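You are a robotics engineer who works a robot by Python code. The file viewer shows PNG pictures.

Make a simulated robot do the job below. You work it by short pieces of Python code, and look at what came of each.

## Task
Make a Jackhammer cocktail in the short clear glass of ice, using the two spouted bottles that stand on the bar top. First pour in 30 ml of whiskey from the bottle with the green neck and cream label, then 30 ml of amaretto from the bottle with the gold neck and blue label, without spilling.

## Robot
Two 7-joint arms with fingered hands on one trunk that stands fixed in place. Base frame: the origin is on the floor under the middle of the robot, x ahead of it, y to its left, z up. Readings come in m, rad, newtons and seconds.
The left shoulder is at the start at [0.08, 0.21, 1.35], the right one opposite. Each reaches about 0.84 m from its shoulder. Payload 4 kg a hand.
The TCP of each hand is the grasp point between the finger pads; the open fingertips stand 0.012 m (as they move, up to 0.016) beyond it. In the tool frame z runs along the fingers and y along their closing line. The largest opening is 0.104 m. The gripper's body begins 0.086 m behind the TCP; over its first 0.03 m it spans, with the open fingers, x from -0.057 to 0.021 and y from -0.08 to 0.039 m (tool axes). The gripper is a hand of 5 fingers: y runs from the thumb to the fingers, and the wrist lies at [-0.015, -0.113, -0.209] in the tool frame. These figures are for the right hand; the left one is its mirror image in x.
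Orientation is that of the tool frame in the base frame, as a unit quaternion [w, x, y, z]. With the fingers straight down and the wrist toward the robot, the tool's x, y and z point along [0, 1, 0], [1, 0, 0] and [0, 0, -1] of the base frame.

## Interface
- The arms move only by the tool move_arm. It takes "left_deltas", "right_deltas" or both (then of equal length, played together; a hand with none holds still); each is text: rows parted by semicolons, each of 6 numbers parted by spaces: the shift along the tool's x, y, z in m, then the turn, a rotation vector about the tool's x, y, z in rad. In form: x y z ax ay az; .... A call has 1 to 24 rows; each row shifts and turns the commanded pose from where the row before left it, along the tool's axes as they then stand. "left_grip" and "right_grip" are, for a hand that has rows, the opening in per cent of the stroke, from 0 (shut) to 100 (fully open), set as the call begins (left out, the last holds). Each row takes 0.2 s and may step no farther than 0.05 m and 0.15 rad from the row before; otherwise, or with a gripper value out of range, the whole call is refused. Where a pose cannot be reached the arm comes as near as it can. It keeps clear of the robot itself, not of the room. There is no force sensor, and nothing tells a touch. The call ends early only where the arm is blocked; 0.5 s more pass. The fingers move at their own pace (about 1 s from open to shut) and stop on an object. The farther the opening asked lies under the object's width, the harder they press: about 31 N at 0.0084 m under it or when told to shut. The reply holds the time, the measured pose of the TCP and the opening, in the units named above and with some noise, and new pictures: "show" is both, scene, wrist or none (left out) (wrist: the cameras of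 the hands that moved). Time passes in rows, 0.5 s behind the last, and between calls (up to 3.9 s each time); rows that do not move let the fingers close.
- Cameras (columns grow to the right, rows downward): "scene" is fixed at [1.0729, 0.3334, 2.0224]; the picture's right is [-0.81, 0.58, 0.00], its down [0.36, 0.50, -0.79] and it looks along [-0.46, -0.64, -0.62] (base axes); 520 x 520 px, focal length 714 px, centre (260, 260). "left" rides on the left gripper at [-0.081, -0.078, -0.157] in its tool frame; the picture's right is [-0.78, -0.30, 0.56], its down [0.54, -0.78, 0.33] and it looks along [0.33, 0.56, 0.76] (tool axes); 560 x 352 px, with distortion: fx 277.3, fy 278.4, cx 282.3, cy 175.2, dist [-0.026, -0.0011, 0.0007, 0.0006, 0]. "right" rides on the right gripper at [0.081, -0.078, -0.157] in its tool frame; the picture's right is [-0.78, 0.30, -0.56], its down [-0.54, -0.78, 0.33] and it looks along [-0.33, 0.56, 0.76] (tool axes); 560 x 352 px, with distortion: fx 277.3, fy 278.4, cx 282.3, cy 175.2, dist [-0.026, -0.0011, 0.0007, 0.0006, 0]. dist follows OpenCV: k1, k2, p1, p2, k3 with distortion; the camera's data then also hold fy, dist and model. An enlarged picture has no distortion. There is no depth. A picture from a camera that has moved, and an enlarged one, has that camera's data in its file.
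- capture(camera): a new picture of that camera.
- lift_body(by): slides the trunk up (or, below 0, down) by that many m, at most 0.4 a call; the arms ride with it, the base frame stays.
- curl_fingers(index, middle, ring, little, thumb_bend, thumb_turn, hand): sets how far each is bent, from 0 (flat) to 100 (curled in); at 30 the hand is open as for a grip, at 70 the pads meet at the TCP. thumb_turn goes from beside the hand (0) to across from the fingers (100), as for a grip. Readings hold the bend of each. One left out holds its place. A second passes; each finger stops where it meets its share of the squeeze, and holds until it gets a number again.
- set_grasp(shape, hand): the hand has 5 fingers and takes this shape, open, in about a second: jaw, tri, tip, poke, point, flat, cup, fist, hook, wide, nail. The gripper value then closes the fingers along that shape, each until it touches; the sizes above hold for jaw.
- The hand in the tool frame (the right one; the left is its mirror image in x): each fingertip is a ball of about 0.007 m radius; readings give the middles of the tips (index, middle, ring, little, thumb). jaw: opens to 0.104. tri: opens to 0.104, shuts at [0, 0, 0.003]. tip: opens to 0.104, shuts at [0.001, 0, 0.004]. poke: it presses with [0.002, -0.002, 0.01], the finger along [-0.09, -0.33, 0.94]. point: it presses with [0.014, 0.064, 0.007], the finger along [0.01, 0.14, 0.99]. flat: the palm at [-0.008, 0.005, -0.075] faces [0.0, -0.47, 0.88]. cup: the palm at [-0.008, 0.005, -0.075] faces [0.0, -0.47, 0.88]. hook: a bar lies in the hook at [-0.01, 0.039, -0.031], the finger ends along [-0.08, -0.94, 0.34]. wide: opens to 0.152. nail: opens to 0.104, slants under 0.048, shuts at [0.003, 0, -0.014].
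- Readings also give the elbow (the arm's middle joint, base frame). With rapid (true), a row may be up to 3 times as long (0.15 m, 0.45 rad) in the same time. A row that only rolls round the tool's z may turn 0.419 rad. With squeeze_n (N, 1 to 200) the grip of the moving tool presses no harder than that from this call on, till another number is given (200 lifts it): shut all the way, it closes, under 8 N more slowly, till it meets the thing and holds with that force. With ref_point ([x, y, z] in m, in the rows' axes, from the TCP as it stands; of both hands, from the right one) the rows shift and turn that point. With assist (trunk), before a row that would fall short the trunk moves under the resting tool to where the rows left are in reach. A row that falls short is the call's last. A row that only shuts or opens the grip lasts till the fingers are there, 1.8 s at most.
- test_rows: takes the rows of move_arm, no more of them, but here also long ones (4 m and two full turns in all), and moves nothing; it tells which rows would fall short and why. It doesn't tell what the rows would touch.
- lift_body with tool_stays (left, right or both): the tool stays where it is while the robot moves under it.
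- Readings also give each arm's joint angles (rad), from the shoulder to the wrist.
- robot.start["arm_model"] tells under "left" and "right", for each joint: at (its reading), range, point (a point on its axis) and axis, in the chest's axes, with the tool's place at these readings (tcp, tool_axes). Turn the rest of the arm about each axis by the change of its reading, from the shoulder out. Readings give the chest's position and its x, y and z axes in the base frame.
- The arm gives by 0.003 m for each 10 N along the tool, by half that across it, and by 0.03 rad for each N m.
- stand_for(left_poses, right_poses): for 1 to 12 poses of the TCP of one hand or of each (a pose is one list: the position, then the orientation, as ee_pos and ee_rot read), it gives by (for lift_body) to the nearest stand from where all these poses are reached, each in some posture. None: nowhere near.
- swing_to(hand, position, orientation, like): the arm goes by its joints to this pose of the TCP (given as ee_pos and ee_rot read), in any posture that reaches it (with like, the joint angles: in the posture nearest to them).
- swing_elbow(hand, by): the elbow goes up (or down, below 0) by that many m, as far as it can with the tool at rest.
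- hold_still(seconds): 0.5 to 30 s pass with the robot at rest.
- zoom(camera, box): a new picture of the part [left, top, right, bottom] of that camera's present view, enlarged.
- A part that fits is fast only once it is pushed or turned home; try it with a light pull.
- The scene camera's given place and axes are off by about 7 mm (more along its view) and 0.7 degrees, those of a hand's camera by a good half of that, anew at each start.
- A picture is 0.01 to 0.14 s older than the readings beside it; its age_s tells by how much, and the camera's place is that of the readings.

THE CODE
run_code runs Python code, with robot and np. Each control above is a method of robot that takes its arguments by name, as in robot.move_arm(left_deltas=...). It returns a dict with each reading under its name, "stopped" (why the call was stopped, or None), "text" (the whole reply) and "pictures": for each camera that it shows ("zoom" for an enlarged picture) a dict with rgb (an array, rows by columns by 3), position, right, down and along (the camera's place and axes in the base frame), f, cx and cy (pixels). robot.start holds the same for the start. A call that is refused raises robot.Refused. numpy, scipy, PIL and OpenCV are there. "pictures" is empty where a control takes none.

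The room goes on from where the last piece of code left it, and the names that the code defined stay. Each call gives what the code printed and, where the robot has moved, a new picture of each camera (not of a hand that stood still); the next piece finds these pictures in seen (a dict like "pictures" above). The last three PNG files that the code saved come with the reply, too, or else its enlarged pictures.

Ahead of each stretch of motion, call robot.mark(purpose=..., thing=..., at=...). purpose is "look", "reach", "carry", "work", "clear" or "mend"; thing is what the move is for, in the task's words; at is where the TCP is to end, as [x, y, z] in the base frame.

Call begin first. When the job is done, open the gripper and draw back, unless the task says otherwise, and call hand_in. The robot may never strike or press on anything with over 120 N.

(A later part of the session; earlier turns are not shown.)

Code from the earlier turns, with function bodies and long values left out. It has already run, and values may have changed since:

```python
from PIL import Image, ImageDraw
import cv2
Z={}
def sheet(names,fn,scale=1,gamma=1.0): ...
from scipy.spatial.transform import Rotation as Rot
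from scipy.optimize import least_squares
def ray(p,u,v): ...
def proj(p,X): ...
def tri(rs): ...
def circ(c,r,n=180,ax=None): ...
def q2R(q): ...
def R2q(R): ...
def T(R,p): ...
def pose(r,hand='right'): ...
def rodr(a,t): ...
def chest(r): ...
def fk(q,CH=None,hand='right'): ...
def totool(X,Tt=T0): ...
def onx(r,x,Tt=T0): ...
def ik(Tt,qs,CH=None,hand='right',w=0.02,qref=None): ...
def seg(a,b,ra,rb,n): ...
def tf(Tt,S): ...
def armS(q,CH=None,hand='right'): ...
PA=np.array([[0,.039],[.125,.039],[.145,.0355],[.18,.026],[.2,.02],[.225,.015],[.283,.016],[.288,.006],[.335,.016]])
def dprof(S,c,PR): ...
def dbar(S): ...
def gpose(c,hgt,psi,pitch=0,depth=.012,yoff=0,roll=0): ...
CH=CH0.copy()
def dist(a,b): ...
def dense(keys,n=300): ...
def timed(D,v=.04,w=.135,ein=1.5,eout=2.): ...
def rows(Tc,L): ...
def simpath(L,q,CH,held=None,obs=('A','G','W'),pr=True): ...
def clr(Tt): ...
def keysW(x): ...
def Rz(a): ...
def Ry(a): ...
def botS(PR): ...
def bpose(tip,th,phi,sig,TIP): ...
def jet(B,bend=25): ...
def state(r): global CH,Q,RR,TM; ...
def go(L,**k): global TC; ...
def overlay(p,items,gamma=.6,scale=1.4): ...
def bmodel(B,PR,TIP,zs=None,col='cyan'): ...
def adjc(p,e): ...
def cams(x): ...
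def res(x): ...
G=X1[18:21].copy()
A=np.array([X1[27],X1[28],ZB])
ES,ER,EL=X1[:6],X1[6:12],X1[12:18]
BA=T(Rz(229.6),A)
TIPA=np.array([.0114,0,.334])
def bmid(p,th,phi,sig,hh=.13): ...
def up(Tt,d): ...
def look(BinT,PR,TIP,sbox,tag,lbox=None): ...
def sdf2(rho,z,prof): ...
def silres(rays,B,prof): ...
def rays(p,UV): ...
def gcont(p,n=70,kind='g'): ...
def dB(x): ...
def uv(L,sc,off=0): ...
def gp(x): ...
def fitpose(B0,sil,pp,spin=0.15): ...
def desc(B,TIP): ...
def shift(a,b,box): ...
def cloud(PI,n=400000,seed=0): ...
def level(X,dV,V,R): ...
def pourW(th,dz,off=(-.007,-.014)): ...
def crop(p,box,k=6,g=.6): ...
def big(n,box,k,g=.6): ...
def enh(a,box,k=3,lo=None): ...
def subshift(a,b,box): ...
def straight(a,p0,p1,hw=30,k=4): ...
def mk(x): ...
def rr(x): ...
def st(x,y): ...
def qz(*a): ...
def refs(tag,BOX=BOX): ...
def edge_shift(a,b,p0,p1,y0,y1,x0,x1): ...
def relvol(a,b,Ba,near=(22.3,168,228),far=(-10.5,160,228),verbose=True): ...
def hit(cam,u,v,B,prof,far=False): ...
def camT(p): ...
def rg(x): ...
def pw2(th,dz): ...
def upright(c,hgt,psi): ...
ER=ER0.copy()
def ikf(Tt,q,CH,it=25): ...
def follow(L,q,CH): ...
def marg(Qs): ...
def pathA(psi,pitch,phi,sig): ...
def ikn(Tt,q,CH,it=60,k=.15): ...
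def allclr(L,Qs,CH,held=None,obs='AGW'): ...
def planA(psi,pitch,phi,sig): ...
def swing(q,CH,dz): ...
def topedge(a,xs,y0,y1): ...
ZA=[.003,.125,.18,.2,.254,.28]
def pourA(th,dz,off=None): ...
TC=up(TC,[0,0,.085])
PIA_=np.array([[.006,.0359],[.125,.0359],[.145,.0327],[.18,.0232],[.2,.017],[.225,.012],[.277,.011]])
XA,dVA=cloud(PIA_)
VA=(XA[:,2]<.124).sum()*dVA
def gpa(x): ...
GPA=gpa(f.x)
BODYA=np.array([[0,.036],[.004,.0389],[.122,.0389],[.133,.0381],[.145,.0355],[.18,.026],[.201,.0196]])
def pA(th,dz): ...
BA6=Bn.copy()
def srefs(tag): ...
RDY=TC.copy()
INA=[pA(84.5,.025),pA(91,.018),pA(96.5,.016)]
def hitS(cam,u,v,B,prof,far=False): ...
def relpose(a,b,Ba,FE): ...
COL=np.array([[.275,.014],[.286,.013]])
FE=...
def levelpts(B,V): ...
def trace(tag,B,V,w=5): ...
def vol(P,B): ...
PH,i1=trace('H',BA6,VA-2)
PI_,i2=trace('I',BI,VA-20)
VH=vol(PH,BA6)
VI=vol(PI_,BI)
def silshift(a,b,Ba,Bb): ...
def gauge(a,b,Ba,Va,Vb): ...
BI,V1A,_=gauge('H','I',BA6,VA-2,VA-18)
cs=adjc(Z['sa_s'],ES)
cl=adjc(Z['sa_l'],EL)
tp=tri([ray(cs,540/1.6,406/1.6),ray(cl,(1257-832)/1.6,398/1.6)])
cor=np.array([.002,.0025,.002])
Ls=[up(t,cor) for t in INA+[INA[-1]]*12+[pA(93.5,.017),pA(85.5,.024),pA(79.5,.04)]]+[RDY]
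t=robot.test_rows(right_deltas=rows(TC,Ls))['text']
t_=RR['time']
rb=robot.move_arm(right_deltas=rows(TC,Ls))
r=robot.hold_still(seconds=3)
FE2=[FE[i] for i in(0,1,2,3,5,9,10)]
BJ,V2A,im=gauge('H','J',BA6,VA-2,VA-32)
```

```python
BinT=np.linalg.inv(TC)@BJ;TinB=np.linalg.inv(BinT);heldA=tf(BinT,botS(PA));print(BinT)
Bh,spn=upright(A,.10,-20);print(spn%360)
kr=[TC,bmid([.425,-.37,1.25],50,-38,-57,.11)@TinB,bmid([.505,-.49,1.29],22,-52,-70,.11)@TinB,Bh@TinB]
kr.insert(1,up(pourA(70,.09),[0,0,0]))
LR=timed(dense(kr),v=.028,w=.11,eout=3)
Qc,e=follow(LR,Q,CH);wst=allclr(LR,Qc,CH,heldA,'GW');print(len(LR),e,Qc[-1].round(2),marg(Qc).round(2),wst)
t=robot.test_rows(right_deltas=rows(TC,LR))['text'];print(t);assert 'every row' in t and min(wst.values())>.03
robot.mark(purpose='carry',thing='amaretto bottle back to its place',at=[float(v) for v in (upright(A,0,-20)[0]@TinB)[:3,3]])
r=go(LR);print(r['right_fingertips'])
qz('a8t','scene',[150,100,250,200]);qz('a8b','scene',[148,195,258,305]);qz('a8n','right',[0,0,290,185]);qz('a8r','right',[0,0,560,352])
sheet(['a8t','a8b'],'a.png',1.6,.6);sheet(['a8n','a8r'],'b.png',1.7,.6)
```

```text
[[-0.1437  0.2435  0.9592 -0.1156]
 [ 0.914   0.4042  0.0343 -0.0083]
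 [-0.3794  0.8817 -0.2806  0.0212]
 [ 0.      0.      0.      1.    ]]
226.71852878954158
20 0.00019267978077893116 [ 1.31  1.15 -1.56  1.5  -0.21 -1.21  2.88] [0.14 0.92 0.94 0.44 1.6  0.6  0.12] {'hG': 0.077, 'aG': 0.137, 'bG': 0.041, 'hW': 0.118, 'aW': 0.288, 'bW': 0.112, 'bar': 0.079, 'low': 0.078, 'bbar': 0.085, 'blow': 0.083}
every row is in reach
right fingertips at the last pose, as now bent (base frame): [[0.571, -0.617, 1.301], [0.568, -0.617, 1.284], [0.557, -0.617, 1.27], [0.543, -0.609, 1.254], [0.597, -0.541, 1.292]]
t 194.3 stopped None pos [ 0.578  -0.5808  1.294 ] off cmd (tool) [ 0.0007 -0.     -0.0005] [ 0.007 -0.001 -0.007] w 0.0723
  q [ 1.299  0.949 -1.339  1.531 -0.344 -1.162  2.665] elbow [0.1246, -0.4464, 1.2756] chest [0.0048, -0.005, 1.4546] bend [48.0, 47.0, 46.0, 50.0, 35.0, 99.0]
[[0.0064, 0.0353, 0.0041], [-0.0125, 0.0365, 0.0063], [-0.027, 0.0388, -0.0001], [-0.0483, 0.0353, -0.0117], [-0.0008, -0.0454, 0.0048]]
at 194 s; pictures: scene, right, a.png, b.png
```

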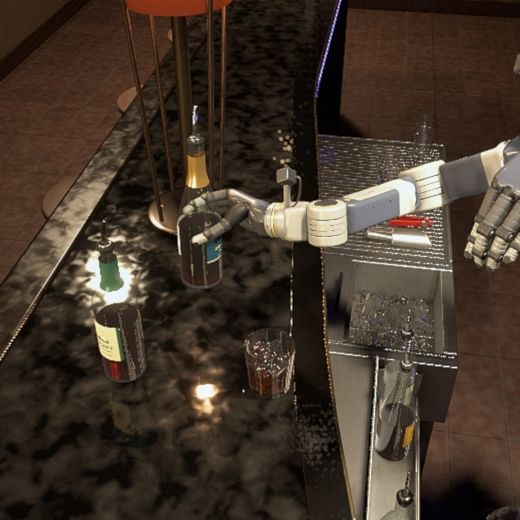

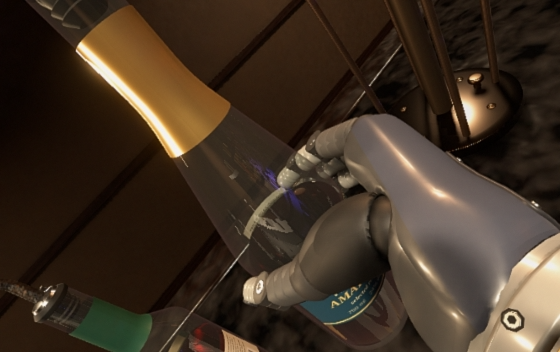

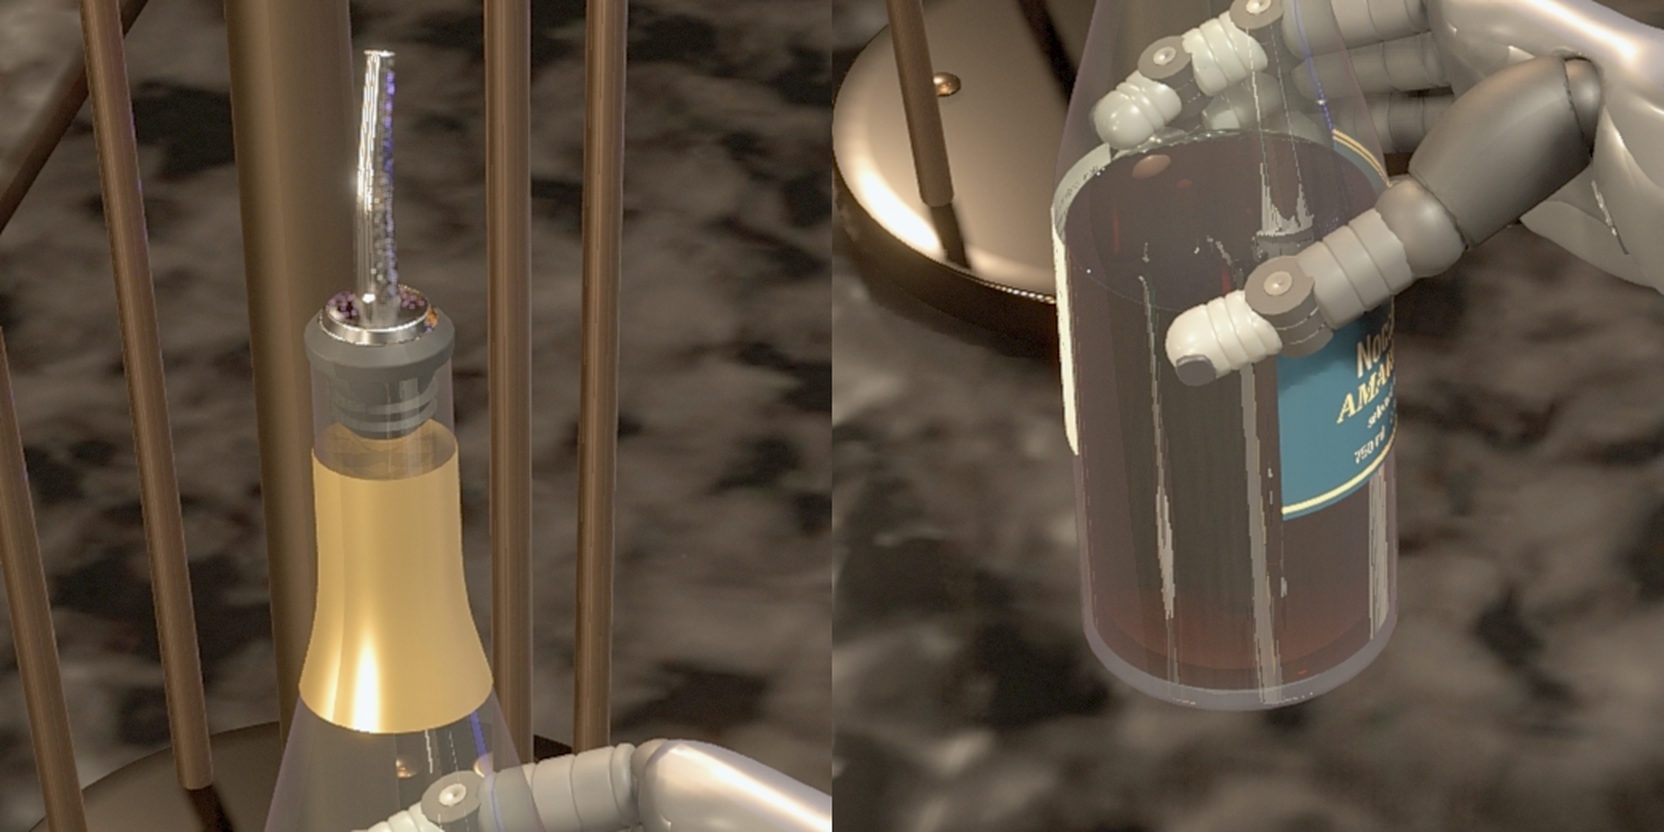

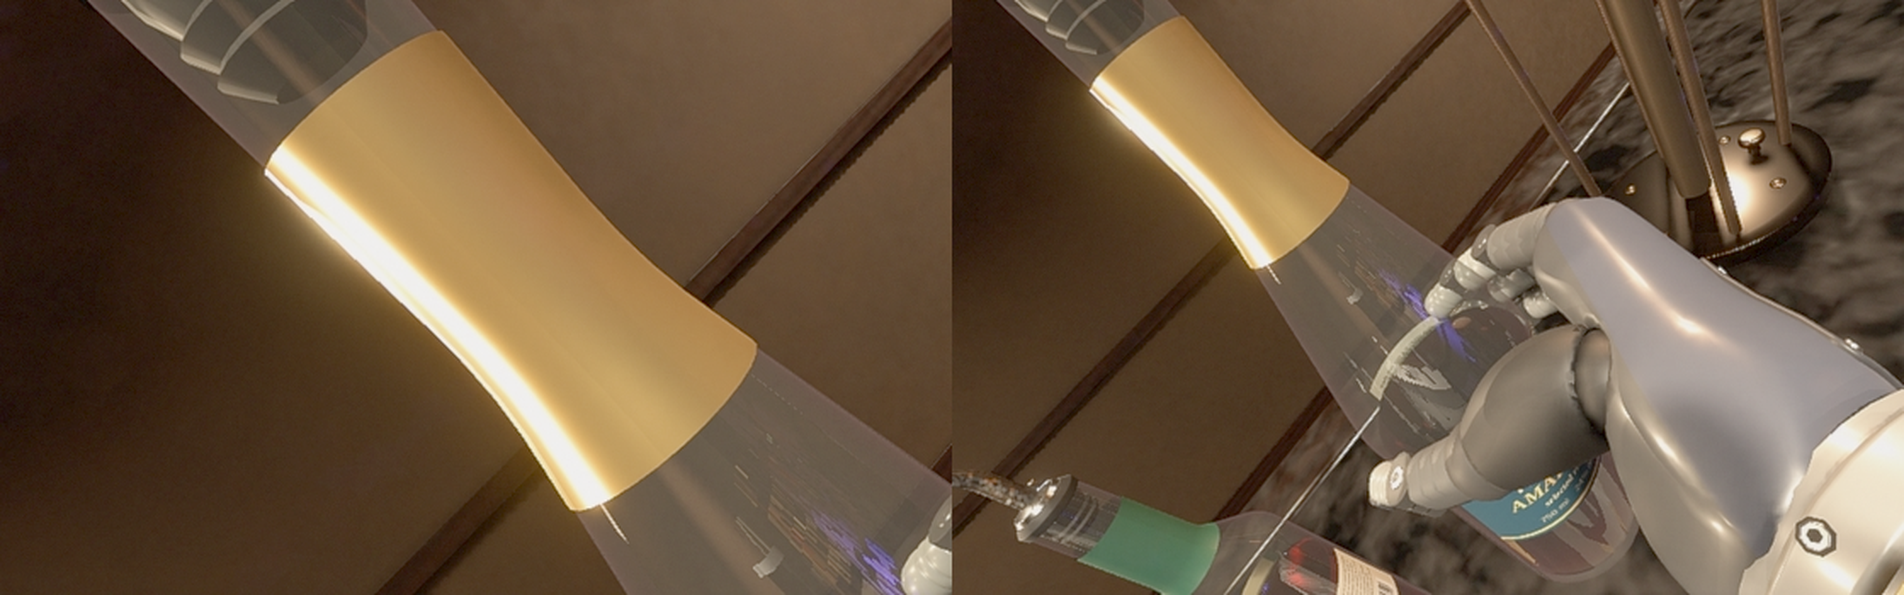

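```python
ERa=ER.copy();Rc3=camT(Z['a3n'])[:3,:3];ERs=ER.copy();ER=ER.copy();ER[:3]-=Rc3.T@(BA[:3,:3]@np.array([-.0012,.0026,.001]))
Bn=fitpose(TM@BinT,[('a8t','s',uv([(313,460),(316,580),(310,635),(300,685),(390,733),(493,680),(472,620),(463,560),(457,455)],1.6),GPA,.0006),
 ('a8b','s',uv([(1053,200),(1078,480),(1085,630),(1150,692),(1240,712),(1330,692),(1398,620),(1397,500),(1080,80),(1368,100)],1.6,832),BODYA,.0008),
 ('a8n','r',uv([(440,31),(380,58),(300,122),(266,172),(510,110),(590,202),(680,287),(757,346),(690,440),(578,511),(350,252),(450,345),(520,428)],1.7),GPA,.0006),
 ('a8r','r',uv([(1300,330),(1365,435),(1420,228),(1570,582),(1530,567)],1.7,952),BODYA,.0012)],
 [('a8t','s',(379/1.6,53/1.6),TIPA,.001)])
desc(Bn,TIPA);print('base',Bn[:3,3]-A,'axis',Bn[:3,2],'bend heading',np.degrees(np.arctan2(Bn[1,0],Bn[0,0]))%360)
BinT=np.linalg.inv(TC)@Bn;TinB=np.linalg.inv(BinT);heldA=tf(BinT,botS(PA));print(BinT)
sheet([overlay(adjc(Z[k],ES),bmodel(Bn,PA,TIPA,zs=ZA)) for k in('a8t','a8b')]+[overlay(adjc(Z['a8r'],ER),bmodel(Bn,PA,TIPA,zs=ZA),scale=1)],'a.png',.9)
Bd=T(Rz(226),A+[0,0,-.001]);L=timed(dense([TC,up(Bd,[0,0,.02])@TinB,Bd@TinB]),v=.02,w=.05,eout=4)
Qc,e=follow(L,Q,CH);print(len(L),e,Qc[-1].round(2),marg(Qc).round(2),allclr(L,Qc,CH,heldA,'GW'));print(robot.test_rows(right_deltas=rows(TC,L))['text'])
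```

```text
fit [ 0.002  -0.0016  0.0054  0.0031  0.0331 -0.0167] rms 0.62 max 2.2
tilt 1.6 heading -141.6 spin 7.8 tip-G [-0.0124 -0.2242  0.3443]
base [0.0005 0.0025 0.1062] axis [-0.0223 -0.0176  0.9996] bend heading 226.25232520329246
[[-0.1726  0.246   0.9538 -0.1096]
 [ 0.9094  0.4119  0.0583 -0.0106]
 [-0.3785  0.8774 -0.2948  0.0191]
 [ 0.      0.      0.      1.    ]]
9 0.0001631732555362359 [ 1.27  0.81 -1.44  1.29 -0.6  -1.03  2.91] [0.58 1.22 1.12 1.06 2.27 0.85 0.09] {'hG': 0.067, 'aG': 0.067, 'bG': 0.129, 'hW': 0.108, 'aW': 0.272, 'bW': 0.112, 'bar': 0.068, 'low': 0.114, 'bbar': -0.01, 'blow': 0.036}
every row is in reach
right fingertips at the last pose, as now bent (base frame): [[0.574, -0.616, 1.194], [0.57, -0.618, 1.177], [0.559, -0.617, 1.164], [0.543, -0.608, 1.148], [0.599, -0.541, 1.183]]
at 194 s; pictures: scene, a.png
```

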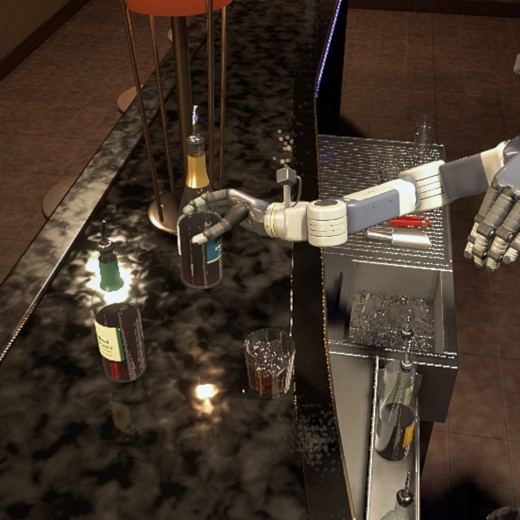

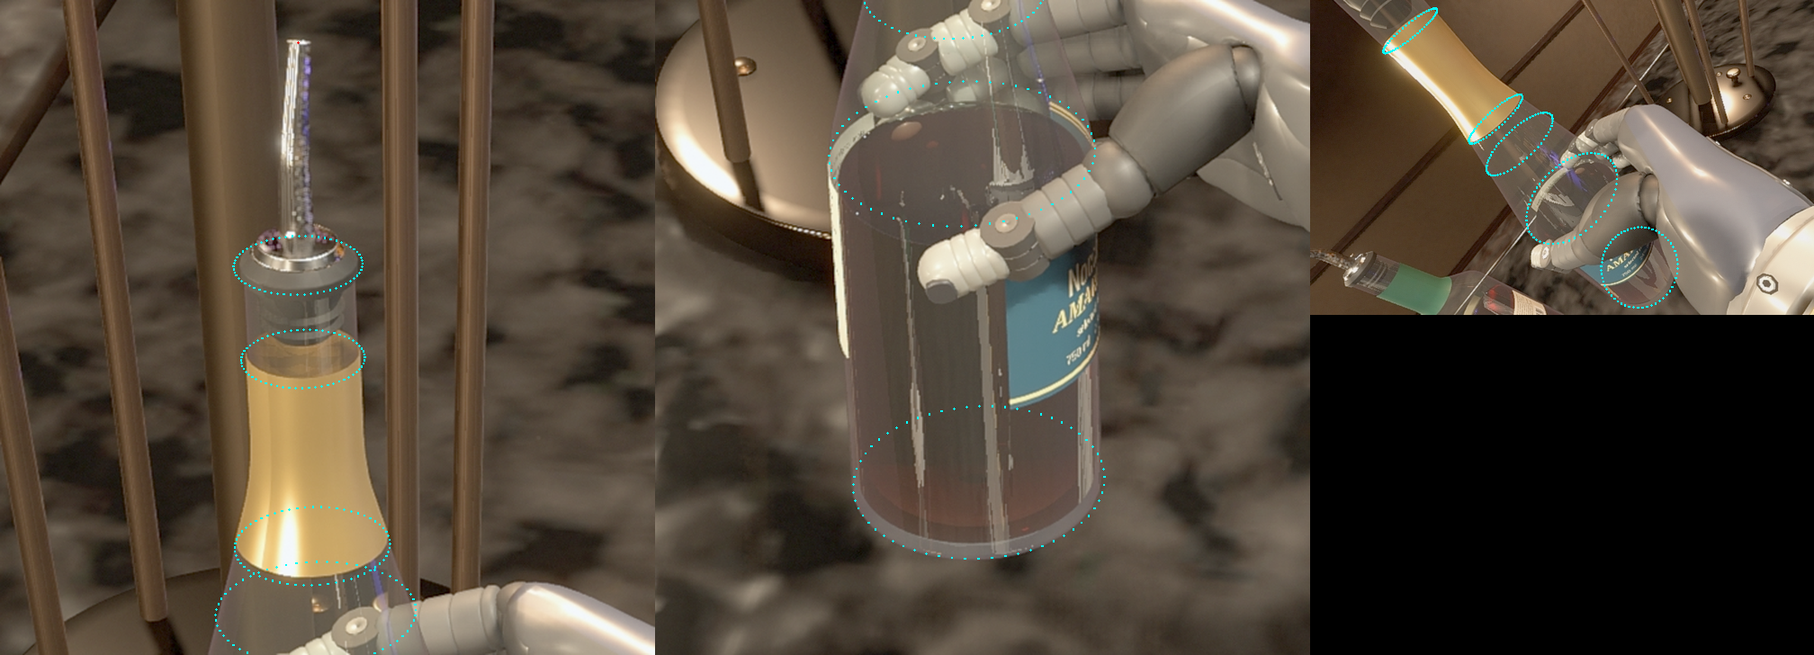

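```python
r=go(L)
qz('a9b','scene',[155,245,245,335]);qz('a9t','scene',[155,155,245,245]);qz('a9n','right',[0,0,290,185])
print('in hand',subshift(Z['a8n']['rgb'],Z['a9n']['rgb'],(150,25,455,310)),'base vs start',subshift(Z['sa_bot']['rgb'],Z['a9b']['rgb'],(200,460,380,500)),'collar vs start',subshift(Z['sa_top']['rgb'],Z['a9t']['rgb'],(190,200,295,320)))
sheet([overlay(adjc(Z[k],ES),bmodel(Bd,PA,TIPA,zs=[.004,.2,.28]),scale=1.6) for k in('a9t','a9b')],'a.png')
```

```text
t 196.7 stopped None pos [ 0.5799 -0.5815  1.1871] off cmd (tool) [ 0.0011  0.0001 -0.0006] [ 0.001  0.004 -0.006] w 0.0715
  q [ 1.243  0.679 -1.255  1.312 -0.7   -0.951  2.784] elbow [0.1199, -0.3908, 1.2171] chest [0.005, -0.0029, 1.4545] bend [49.0, 47.0, 46.0, 50.0, 35.0, 100.0]
in hand (array([-2.1515,  1.1193]), 0.98) base vs start (array([-3.74  , -0.1948]), 0.94) collar vs start (array([ 9.5813, -2.1337]), 0.918)
at 197 s; pictures: scene, right, a.png
```

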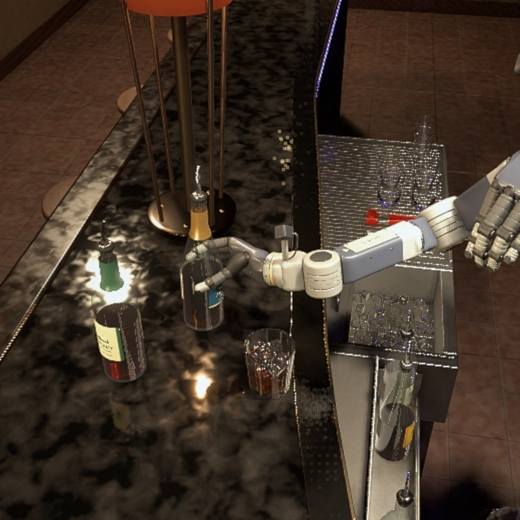

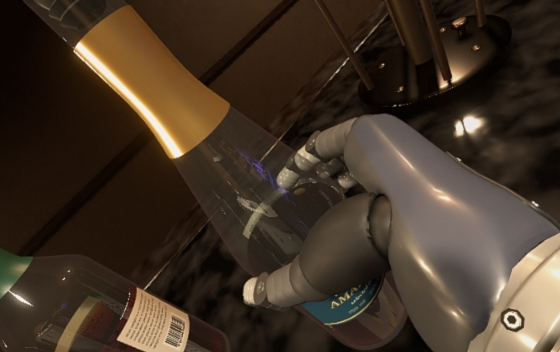

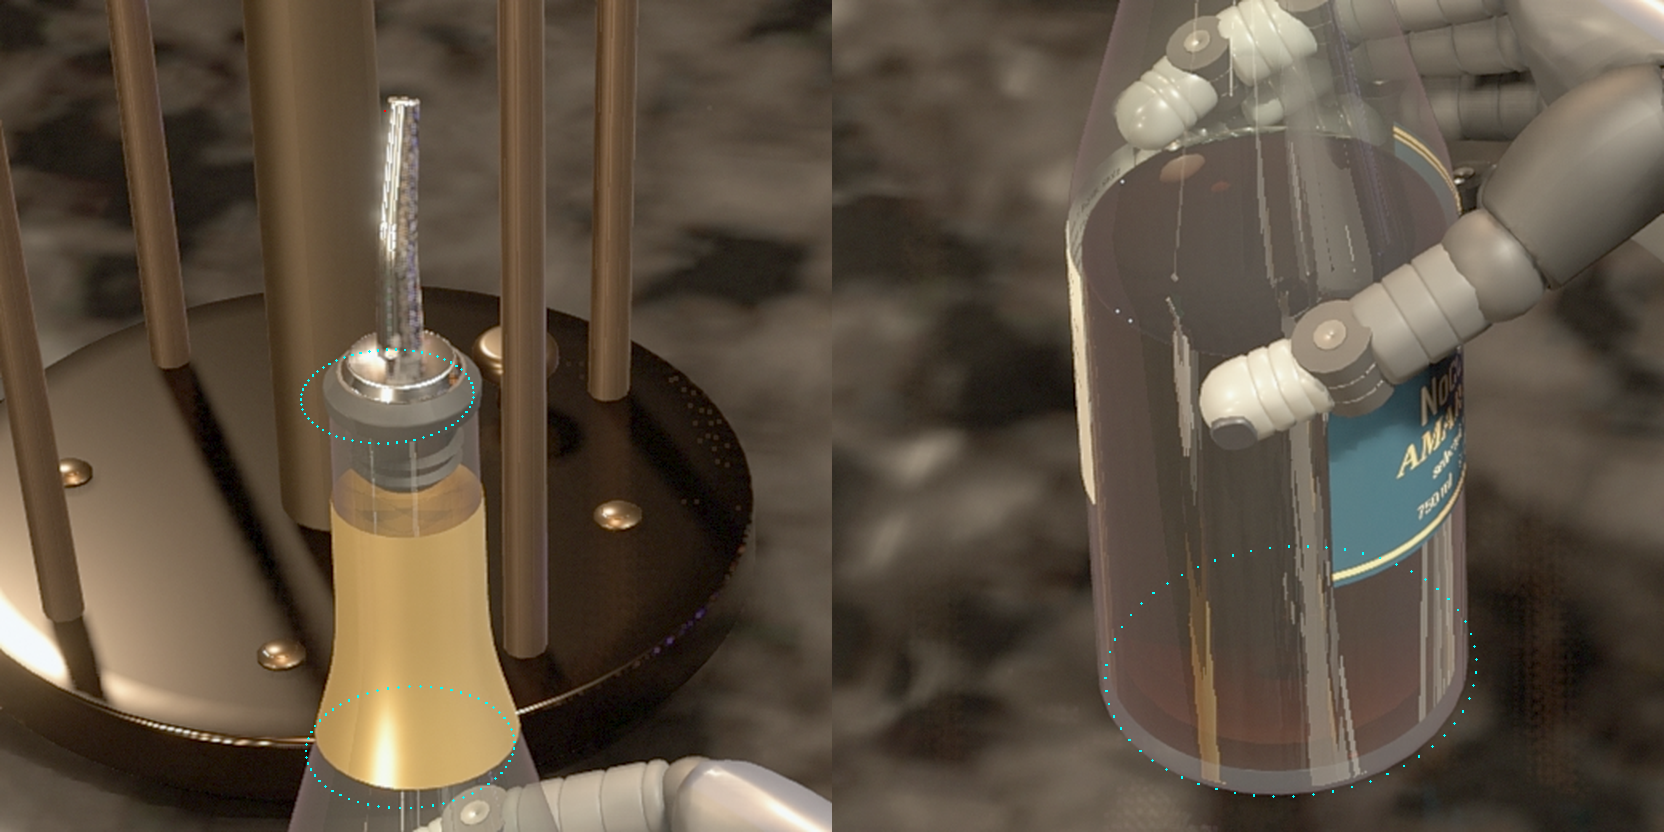

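```python
r=go([up(TC,[0,0,-.002])])
TE=gpose(A,.20,-20,20,depth=-.16)
robot.mark(purpose='clear',thing='amaretto bottle',at=[float(v) for v in TE[:3,3]])
r=go([TC]*3,right_grip=100);print(r['right_fingertips'])
ft=np.array(r['right_fingertips']);assert ft[:4,1].min()>.053 and ft[4,1]<-.054
K=up(TC@T(np.eye(3),[0,-.002,-.05]),[0,0,0])
L=timed(dense([TC,K,TE]),v=.025,w=.08,ein=2.5,eout=2.5)
Qc,e=follow(L,Q,CH);wst=allclr(L[1:],Qc[1:],CH);print(len(L),e,marg(Qc).round(2),wst)
t=robot.test_rows(right_deltas=rows(TC,L))['text'];print(t);assert 'every row' in t and wst['hA']>-.001 and min(v for k,v in wst.items() if k!='hA')>.03
r=go(L)
qz('e_b','scene',[155,245,245,335]);qz('e_g','scene',[215,308,325,418]);qz('e_l','left',[470,60,560,160]);qz('e_all','scene',[60,150,340,430])
sheet(['sa_bot','e_b'],'a.png',1.6,.6);sheet(['e_g','e_l'],'b.png',1.6,.6);sheet(['e_all'],'c.png',2,.6)
```

```text
t 197.2 stopped None pos [ 0.58   -0.5815  1.1866] off cmd (tool) [ 0.0025  0.0001 -0.001 ] [ 0.004  0.001 -0.007] w 0.0715
  q [ 1.241  0.681 -1.255  1.311 -0.696 -0.949  2.782] elbow [0.1214, -0.3893, 1.2179] chest [0.0047, -0.0027, 1.4544] bend [49.0, 47.0, 46.0, 50.0, 35.0, 99.0]
t 199.6 stopped None pos [ 0.5808 -0.5808  1.185 ] off cmd (tool) [ 0.0012 -0.0009 -0.0001] [ 0.006  0.    -0.001] w 0.0996
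  q [ 1.234  0.682 -1.251  1.299 -0.695 -0.948  2.787] elbow [0.1238, -0.3885, 1.219] chest [0.0029, -0.0027, 1.4545] bend [31.0, 30.0, 30.0, 33.0, 18.0, 97.0]
[[0.0067, 0.0579, 0.0026], [-0.0103, 0.0589, 0.0034], [-0.0274, 0.0606, 0.0019], [-0.0422, 0.0532, -0.017], [0.0001, -0.0598, 0.0004]]
12 0.00010478239300914331 [0.12 1.49 1.12 0.4  2.15 0.66 0.21] {'hA': 0.007, 'aA': 0.157, 'hG': 0.078, 'aG': 0.08, 'hW': 0.126, 'aW': 0.292, 'bar': 0.07, 'low': 0.104}
every row is in reach
right fingertips at the last pose, as now bent (base frame): [[0.411, -0.576, 1.337], [0.406, -0.576, 1.32], [0.398, -0.574, 1.306], [0.38, -0.561, 1.298], [0.448, -0.465, 1.332]]
t 202.5 stopped None pos [ 0.4271 -0.521   1.3341] off cmd (tool) [ 0.0031 -0.0005 -0.0012] [ 0.001  0.006 -0.002] w 0.0996
  q [ 1.634  0.473 -1.196  2.176 -0.358 -1.309  2.056] elbow [0.0521, -0.3381, 1.1845] chest [0.0029, -0.0009, 1.4546] bend [31.0, 30.0, 30.0, 32.0, 18.0, 97.0]
at 202 s; pictures: scene, right, a.png, b.png, c.png
```

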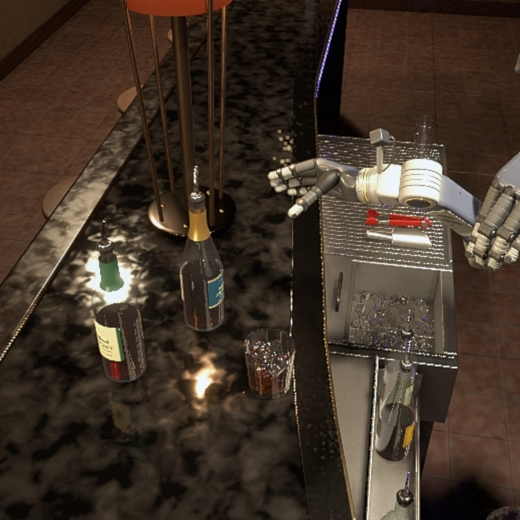

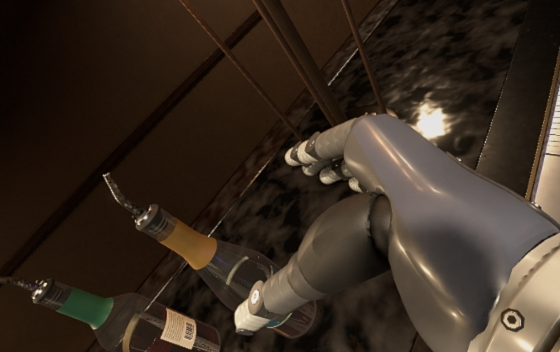

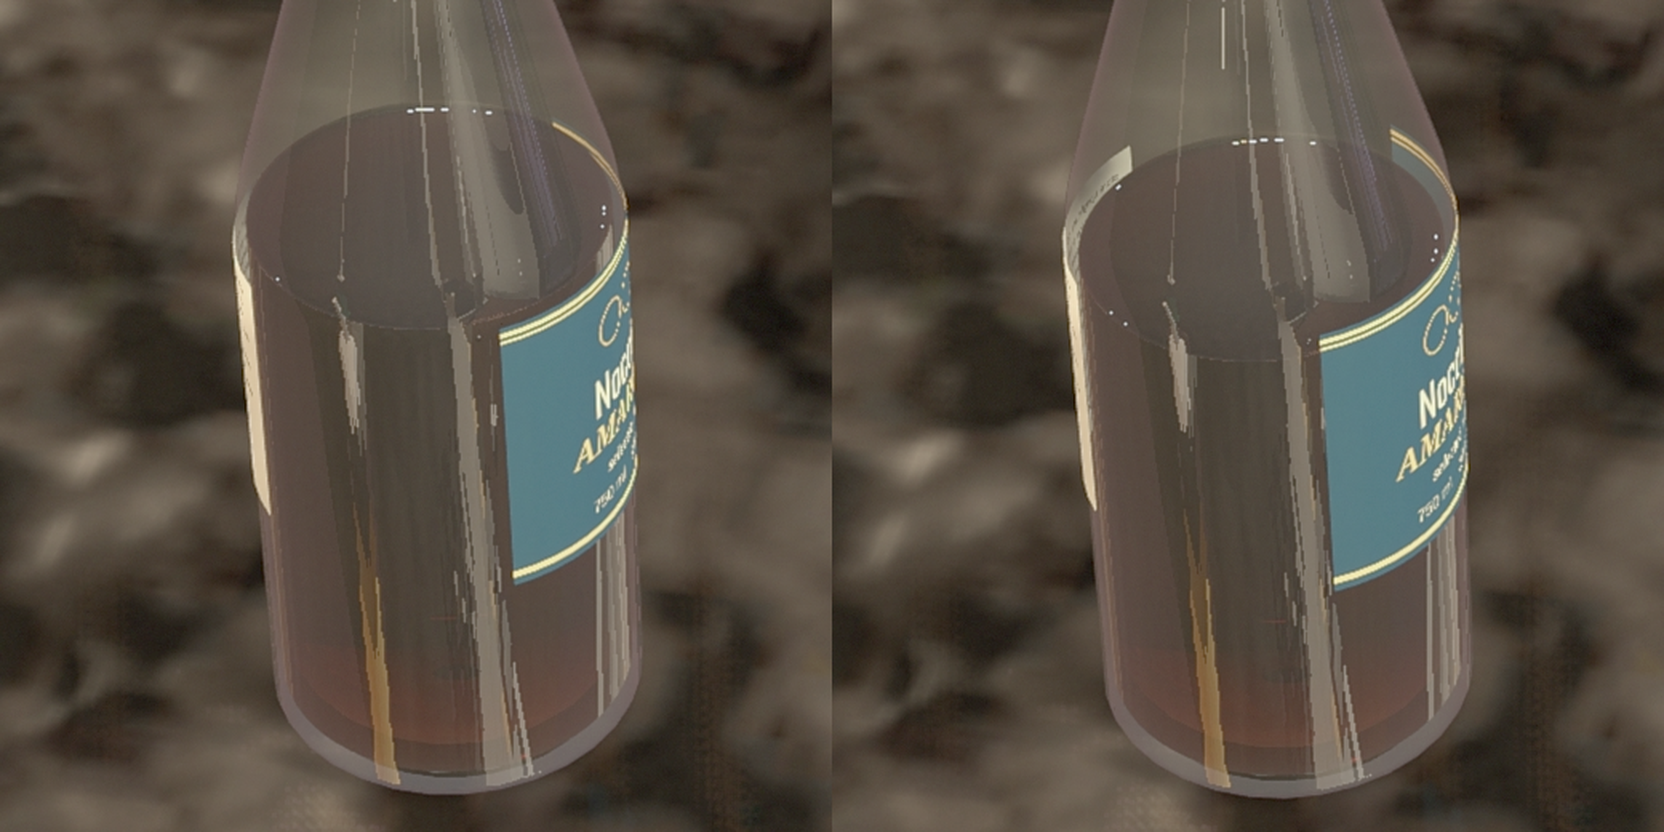

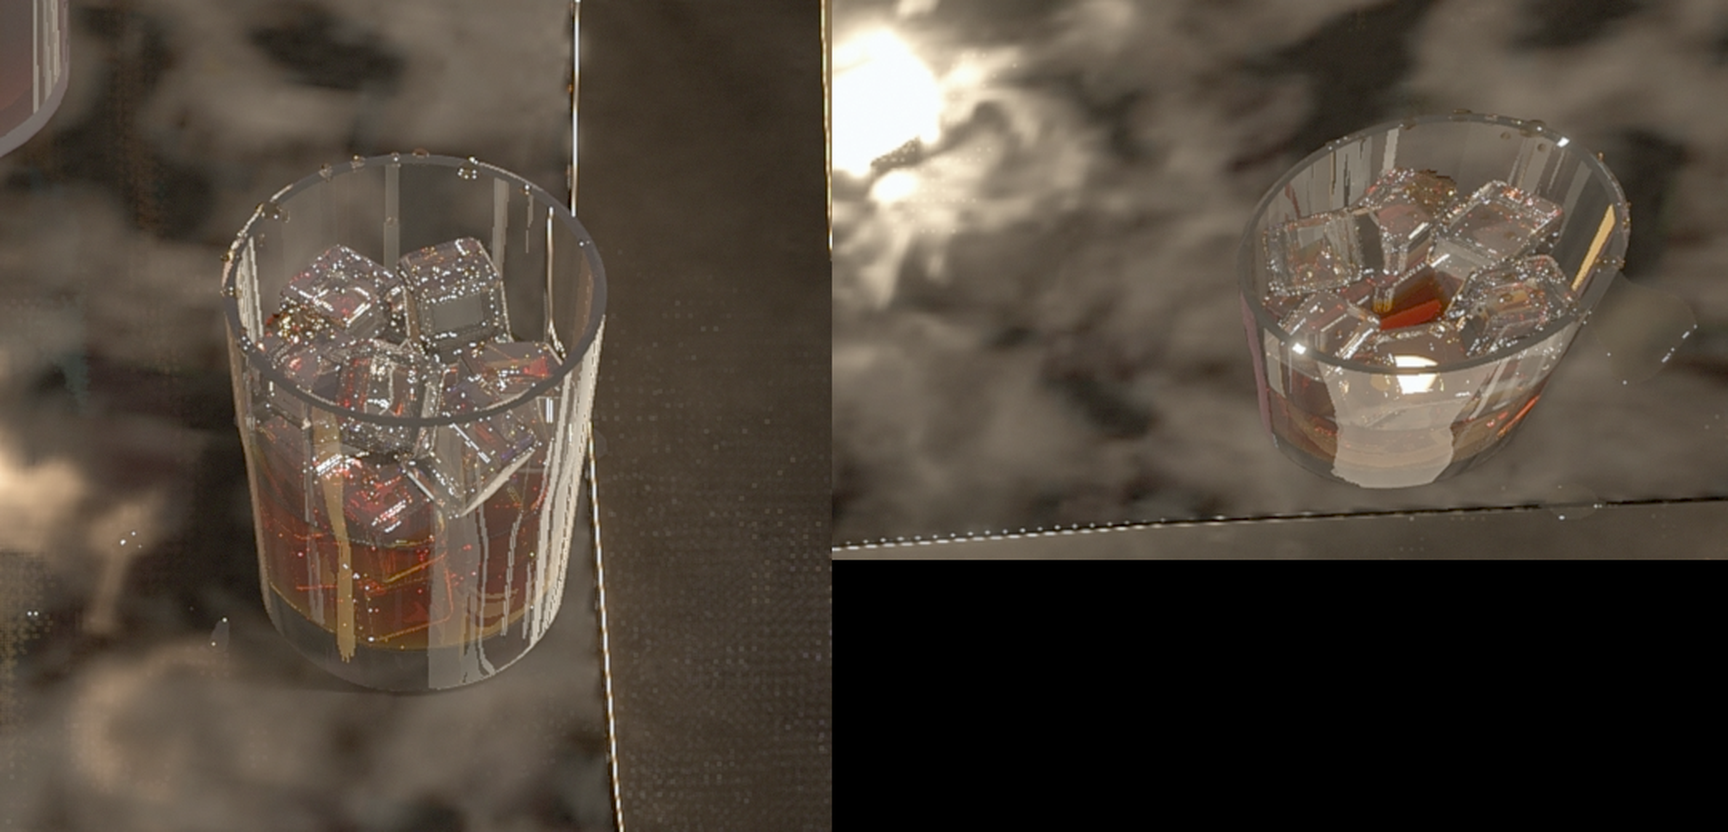

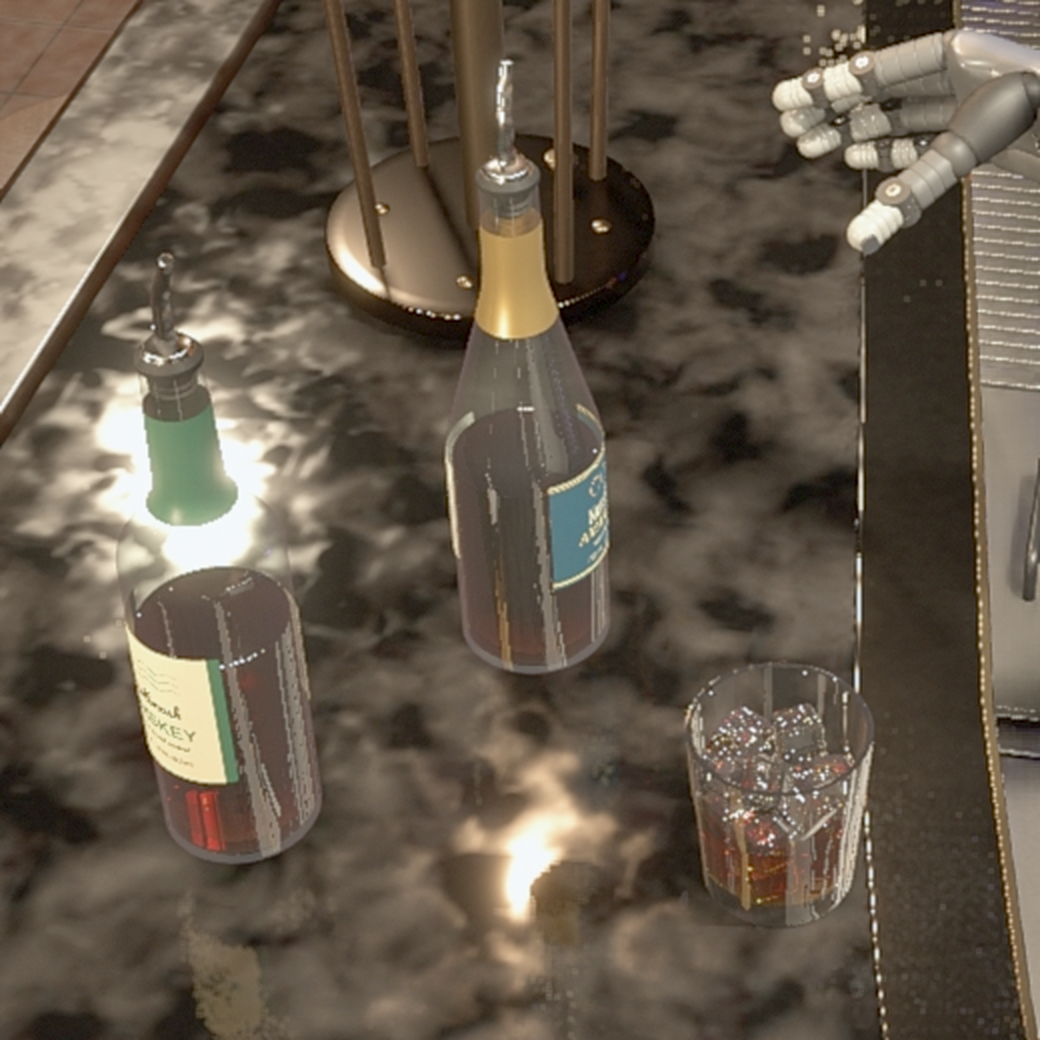

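```python
c=adjc(Z['sa_bot'],ES);sh=subshift(Z['sa_bot']['rgb'],Z['e_b']['rgb'],(200,460,380,500))[0];print('bottle shift px',sh)
for nm,a_,b_,far in(('far',(430,109.5),(1262-832,140.5),True),('near',(420,329),(1250-832,360.5),False)):
    za=hitS(c,a_[0]/1.6,a_[1]/1.6,BA,PIA_,far)[2];zb=hitS(c,b_[0]/1.6-sh[0],b_[1]/1.6-sh[1],BA,PIA_,far)[2];print(nm,za,zb,'ml',(za-zb)*np.pi*.0358**2*1e6)
```

```text
bottle shift px [-1.0058  2.1616]
far 0.12402789300707528 0.11692373882640927 ml 28.60410109553311
near 0.12514182602968438 0.1180616133665664 ml 28.50770318933505
at 202 s; pictures: none, as the robot has not moved
```

```python
def vshift(a,b,x0,x1,y0,y1,dx,rng):
    def prof(im,ys,dx):
        X_,Y_=np.meshgrid(np.arange(x0,x1,1.)+dx,ys);return np.diff(cv2.remap(cv2.GaussianBlur(im.astype(np.float32),(0,0),.6),X_.astype(np.float32),Y_.astype(np.float32),cv2.INTER_CUBIC),axis=0)
    ys=np.arange(y0,y1,.5);A_=prof(a,ys,0);ss=np.arange(*rng,.05);sc=[]
    for s_ in ss: B_=prof(b,ys+s_,dx);sc.append((A_*B_).sum()/np.sqrt((A_**2).sum()*(B_**2).sum()))
    return round(ss[np.argmax(sc)],2),round(float(max(sc)),2)
qz('e_b2','scene',[155,245,245,335]);qz('e_t','scene',[155,155,245,245])
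a=Z['sa_bot']['rgb'];b=(Z['e_b']['rgb'].astype(float)+Z['e_b2']['rgb'])/2
print('far edge',[vshift(a,b,x,x+24,y-9,y+9,0,(12,28)) for x,y in((190,84),(225,71),(255,68),(290,70))])
print('near edge',[vshift(a,b,x,x+24,y-6,y+6,0,(12,28)) for x,y in((225,202),(250,205))])
print('base',[vshift(a,b,x,x+30,478,503,-1,(-3,6)) for x in(250,275,300)])
print('gold band',vshift(Z['sa_top']['rgb'],Z['e_t']['rgb'],215,290,480,505,-1,(-3,6)),'shoulder mark',subshift(a,Z['e_b']['rgb'],(265,165,340,200)))
P=proj(c,[A+[-.021,-.029,.124],A+[-.021,-.029,.123],A+[.021,.029,.125],A+[.021,.029,.124]]);print('px per mm',P[1,1]-P[0,1],P[3,1]-P[2,1],'ml per mm',np.pi*3.58**2/10)
```

```text
far edge [(np.float64(19.95), 0.95), (np.float64(19.9), 0.92), (np.float64(19.3), 0.7), (np.float64(14.75), 0.09)]
near edge [(np.float64(20.1), 0.82), (np.float64(20.0), 0.88)]
base [(np.float64(2.1), 0.95), (np.float64(2.15), 0.94), (np.float64(2.1), 0.92)]
gold band (np.float64(2.05), 0.98) shoulder mark (array([-0.996 ,  2.0871]), 0.97)
px per mm 2.4304415954163545 2.4729360118437853 ml per mm 4.0263908085468225
at 202 s; pictures: 291_zoom.png, 292_zoom.png
```

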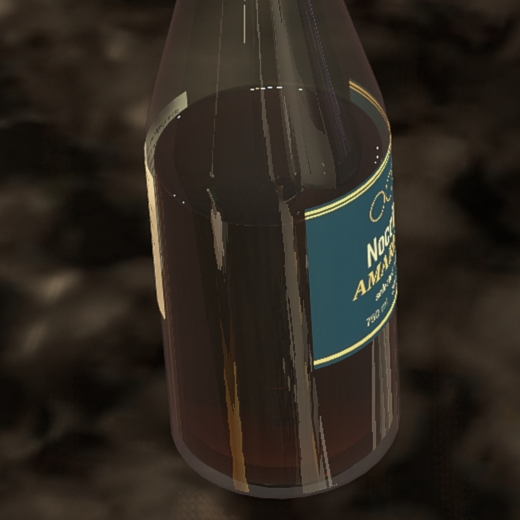

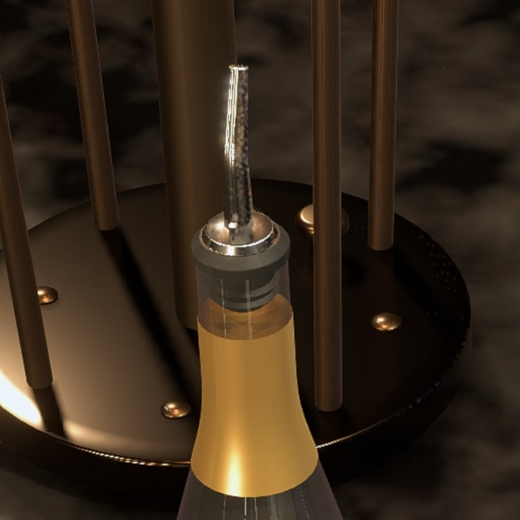

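Request:
hand_in()

```text
Handed in.
```

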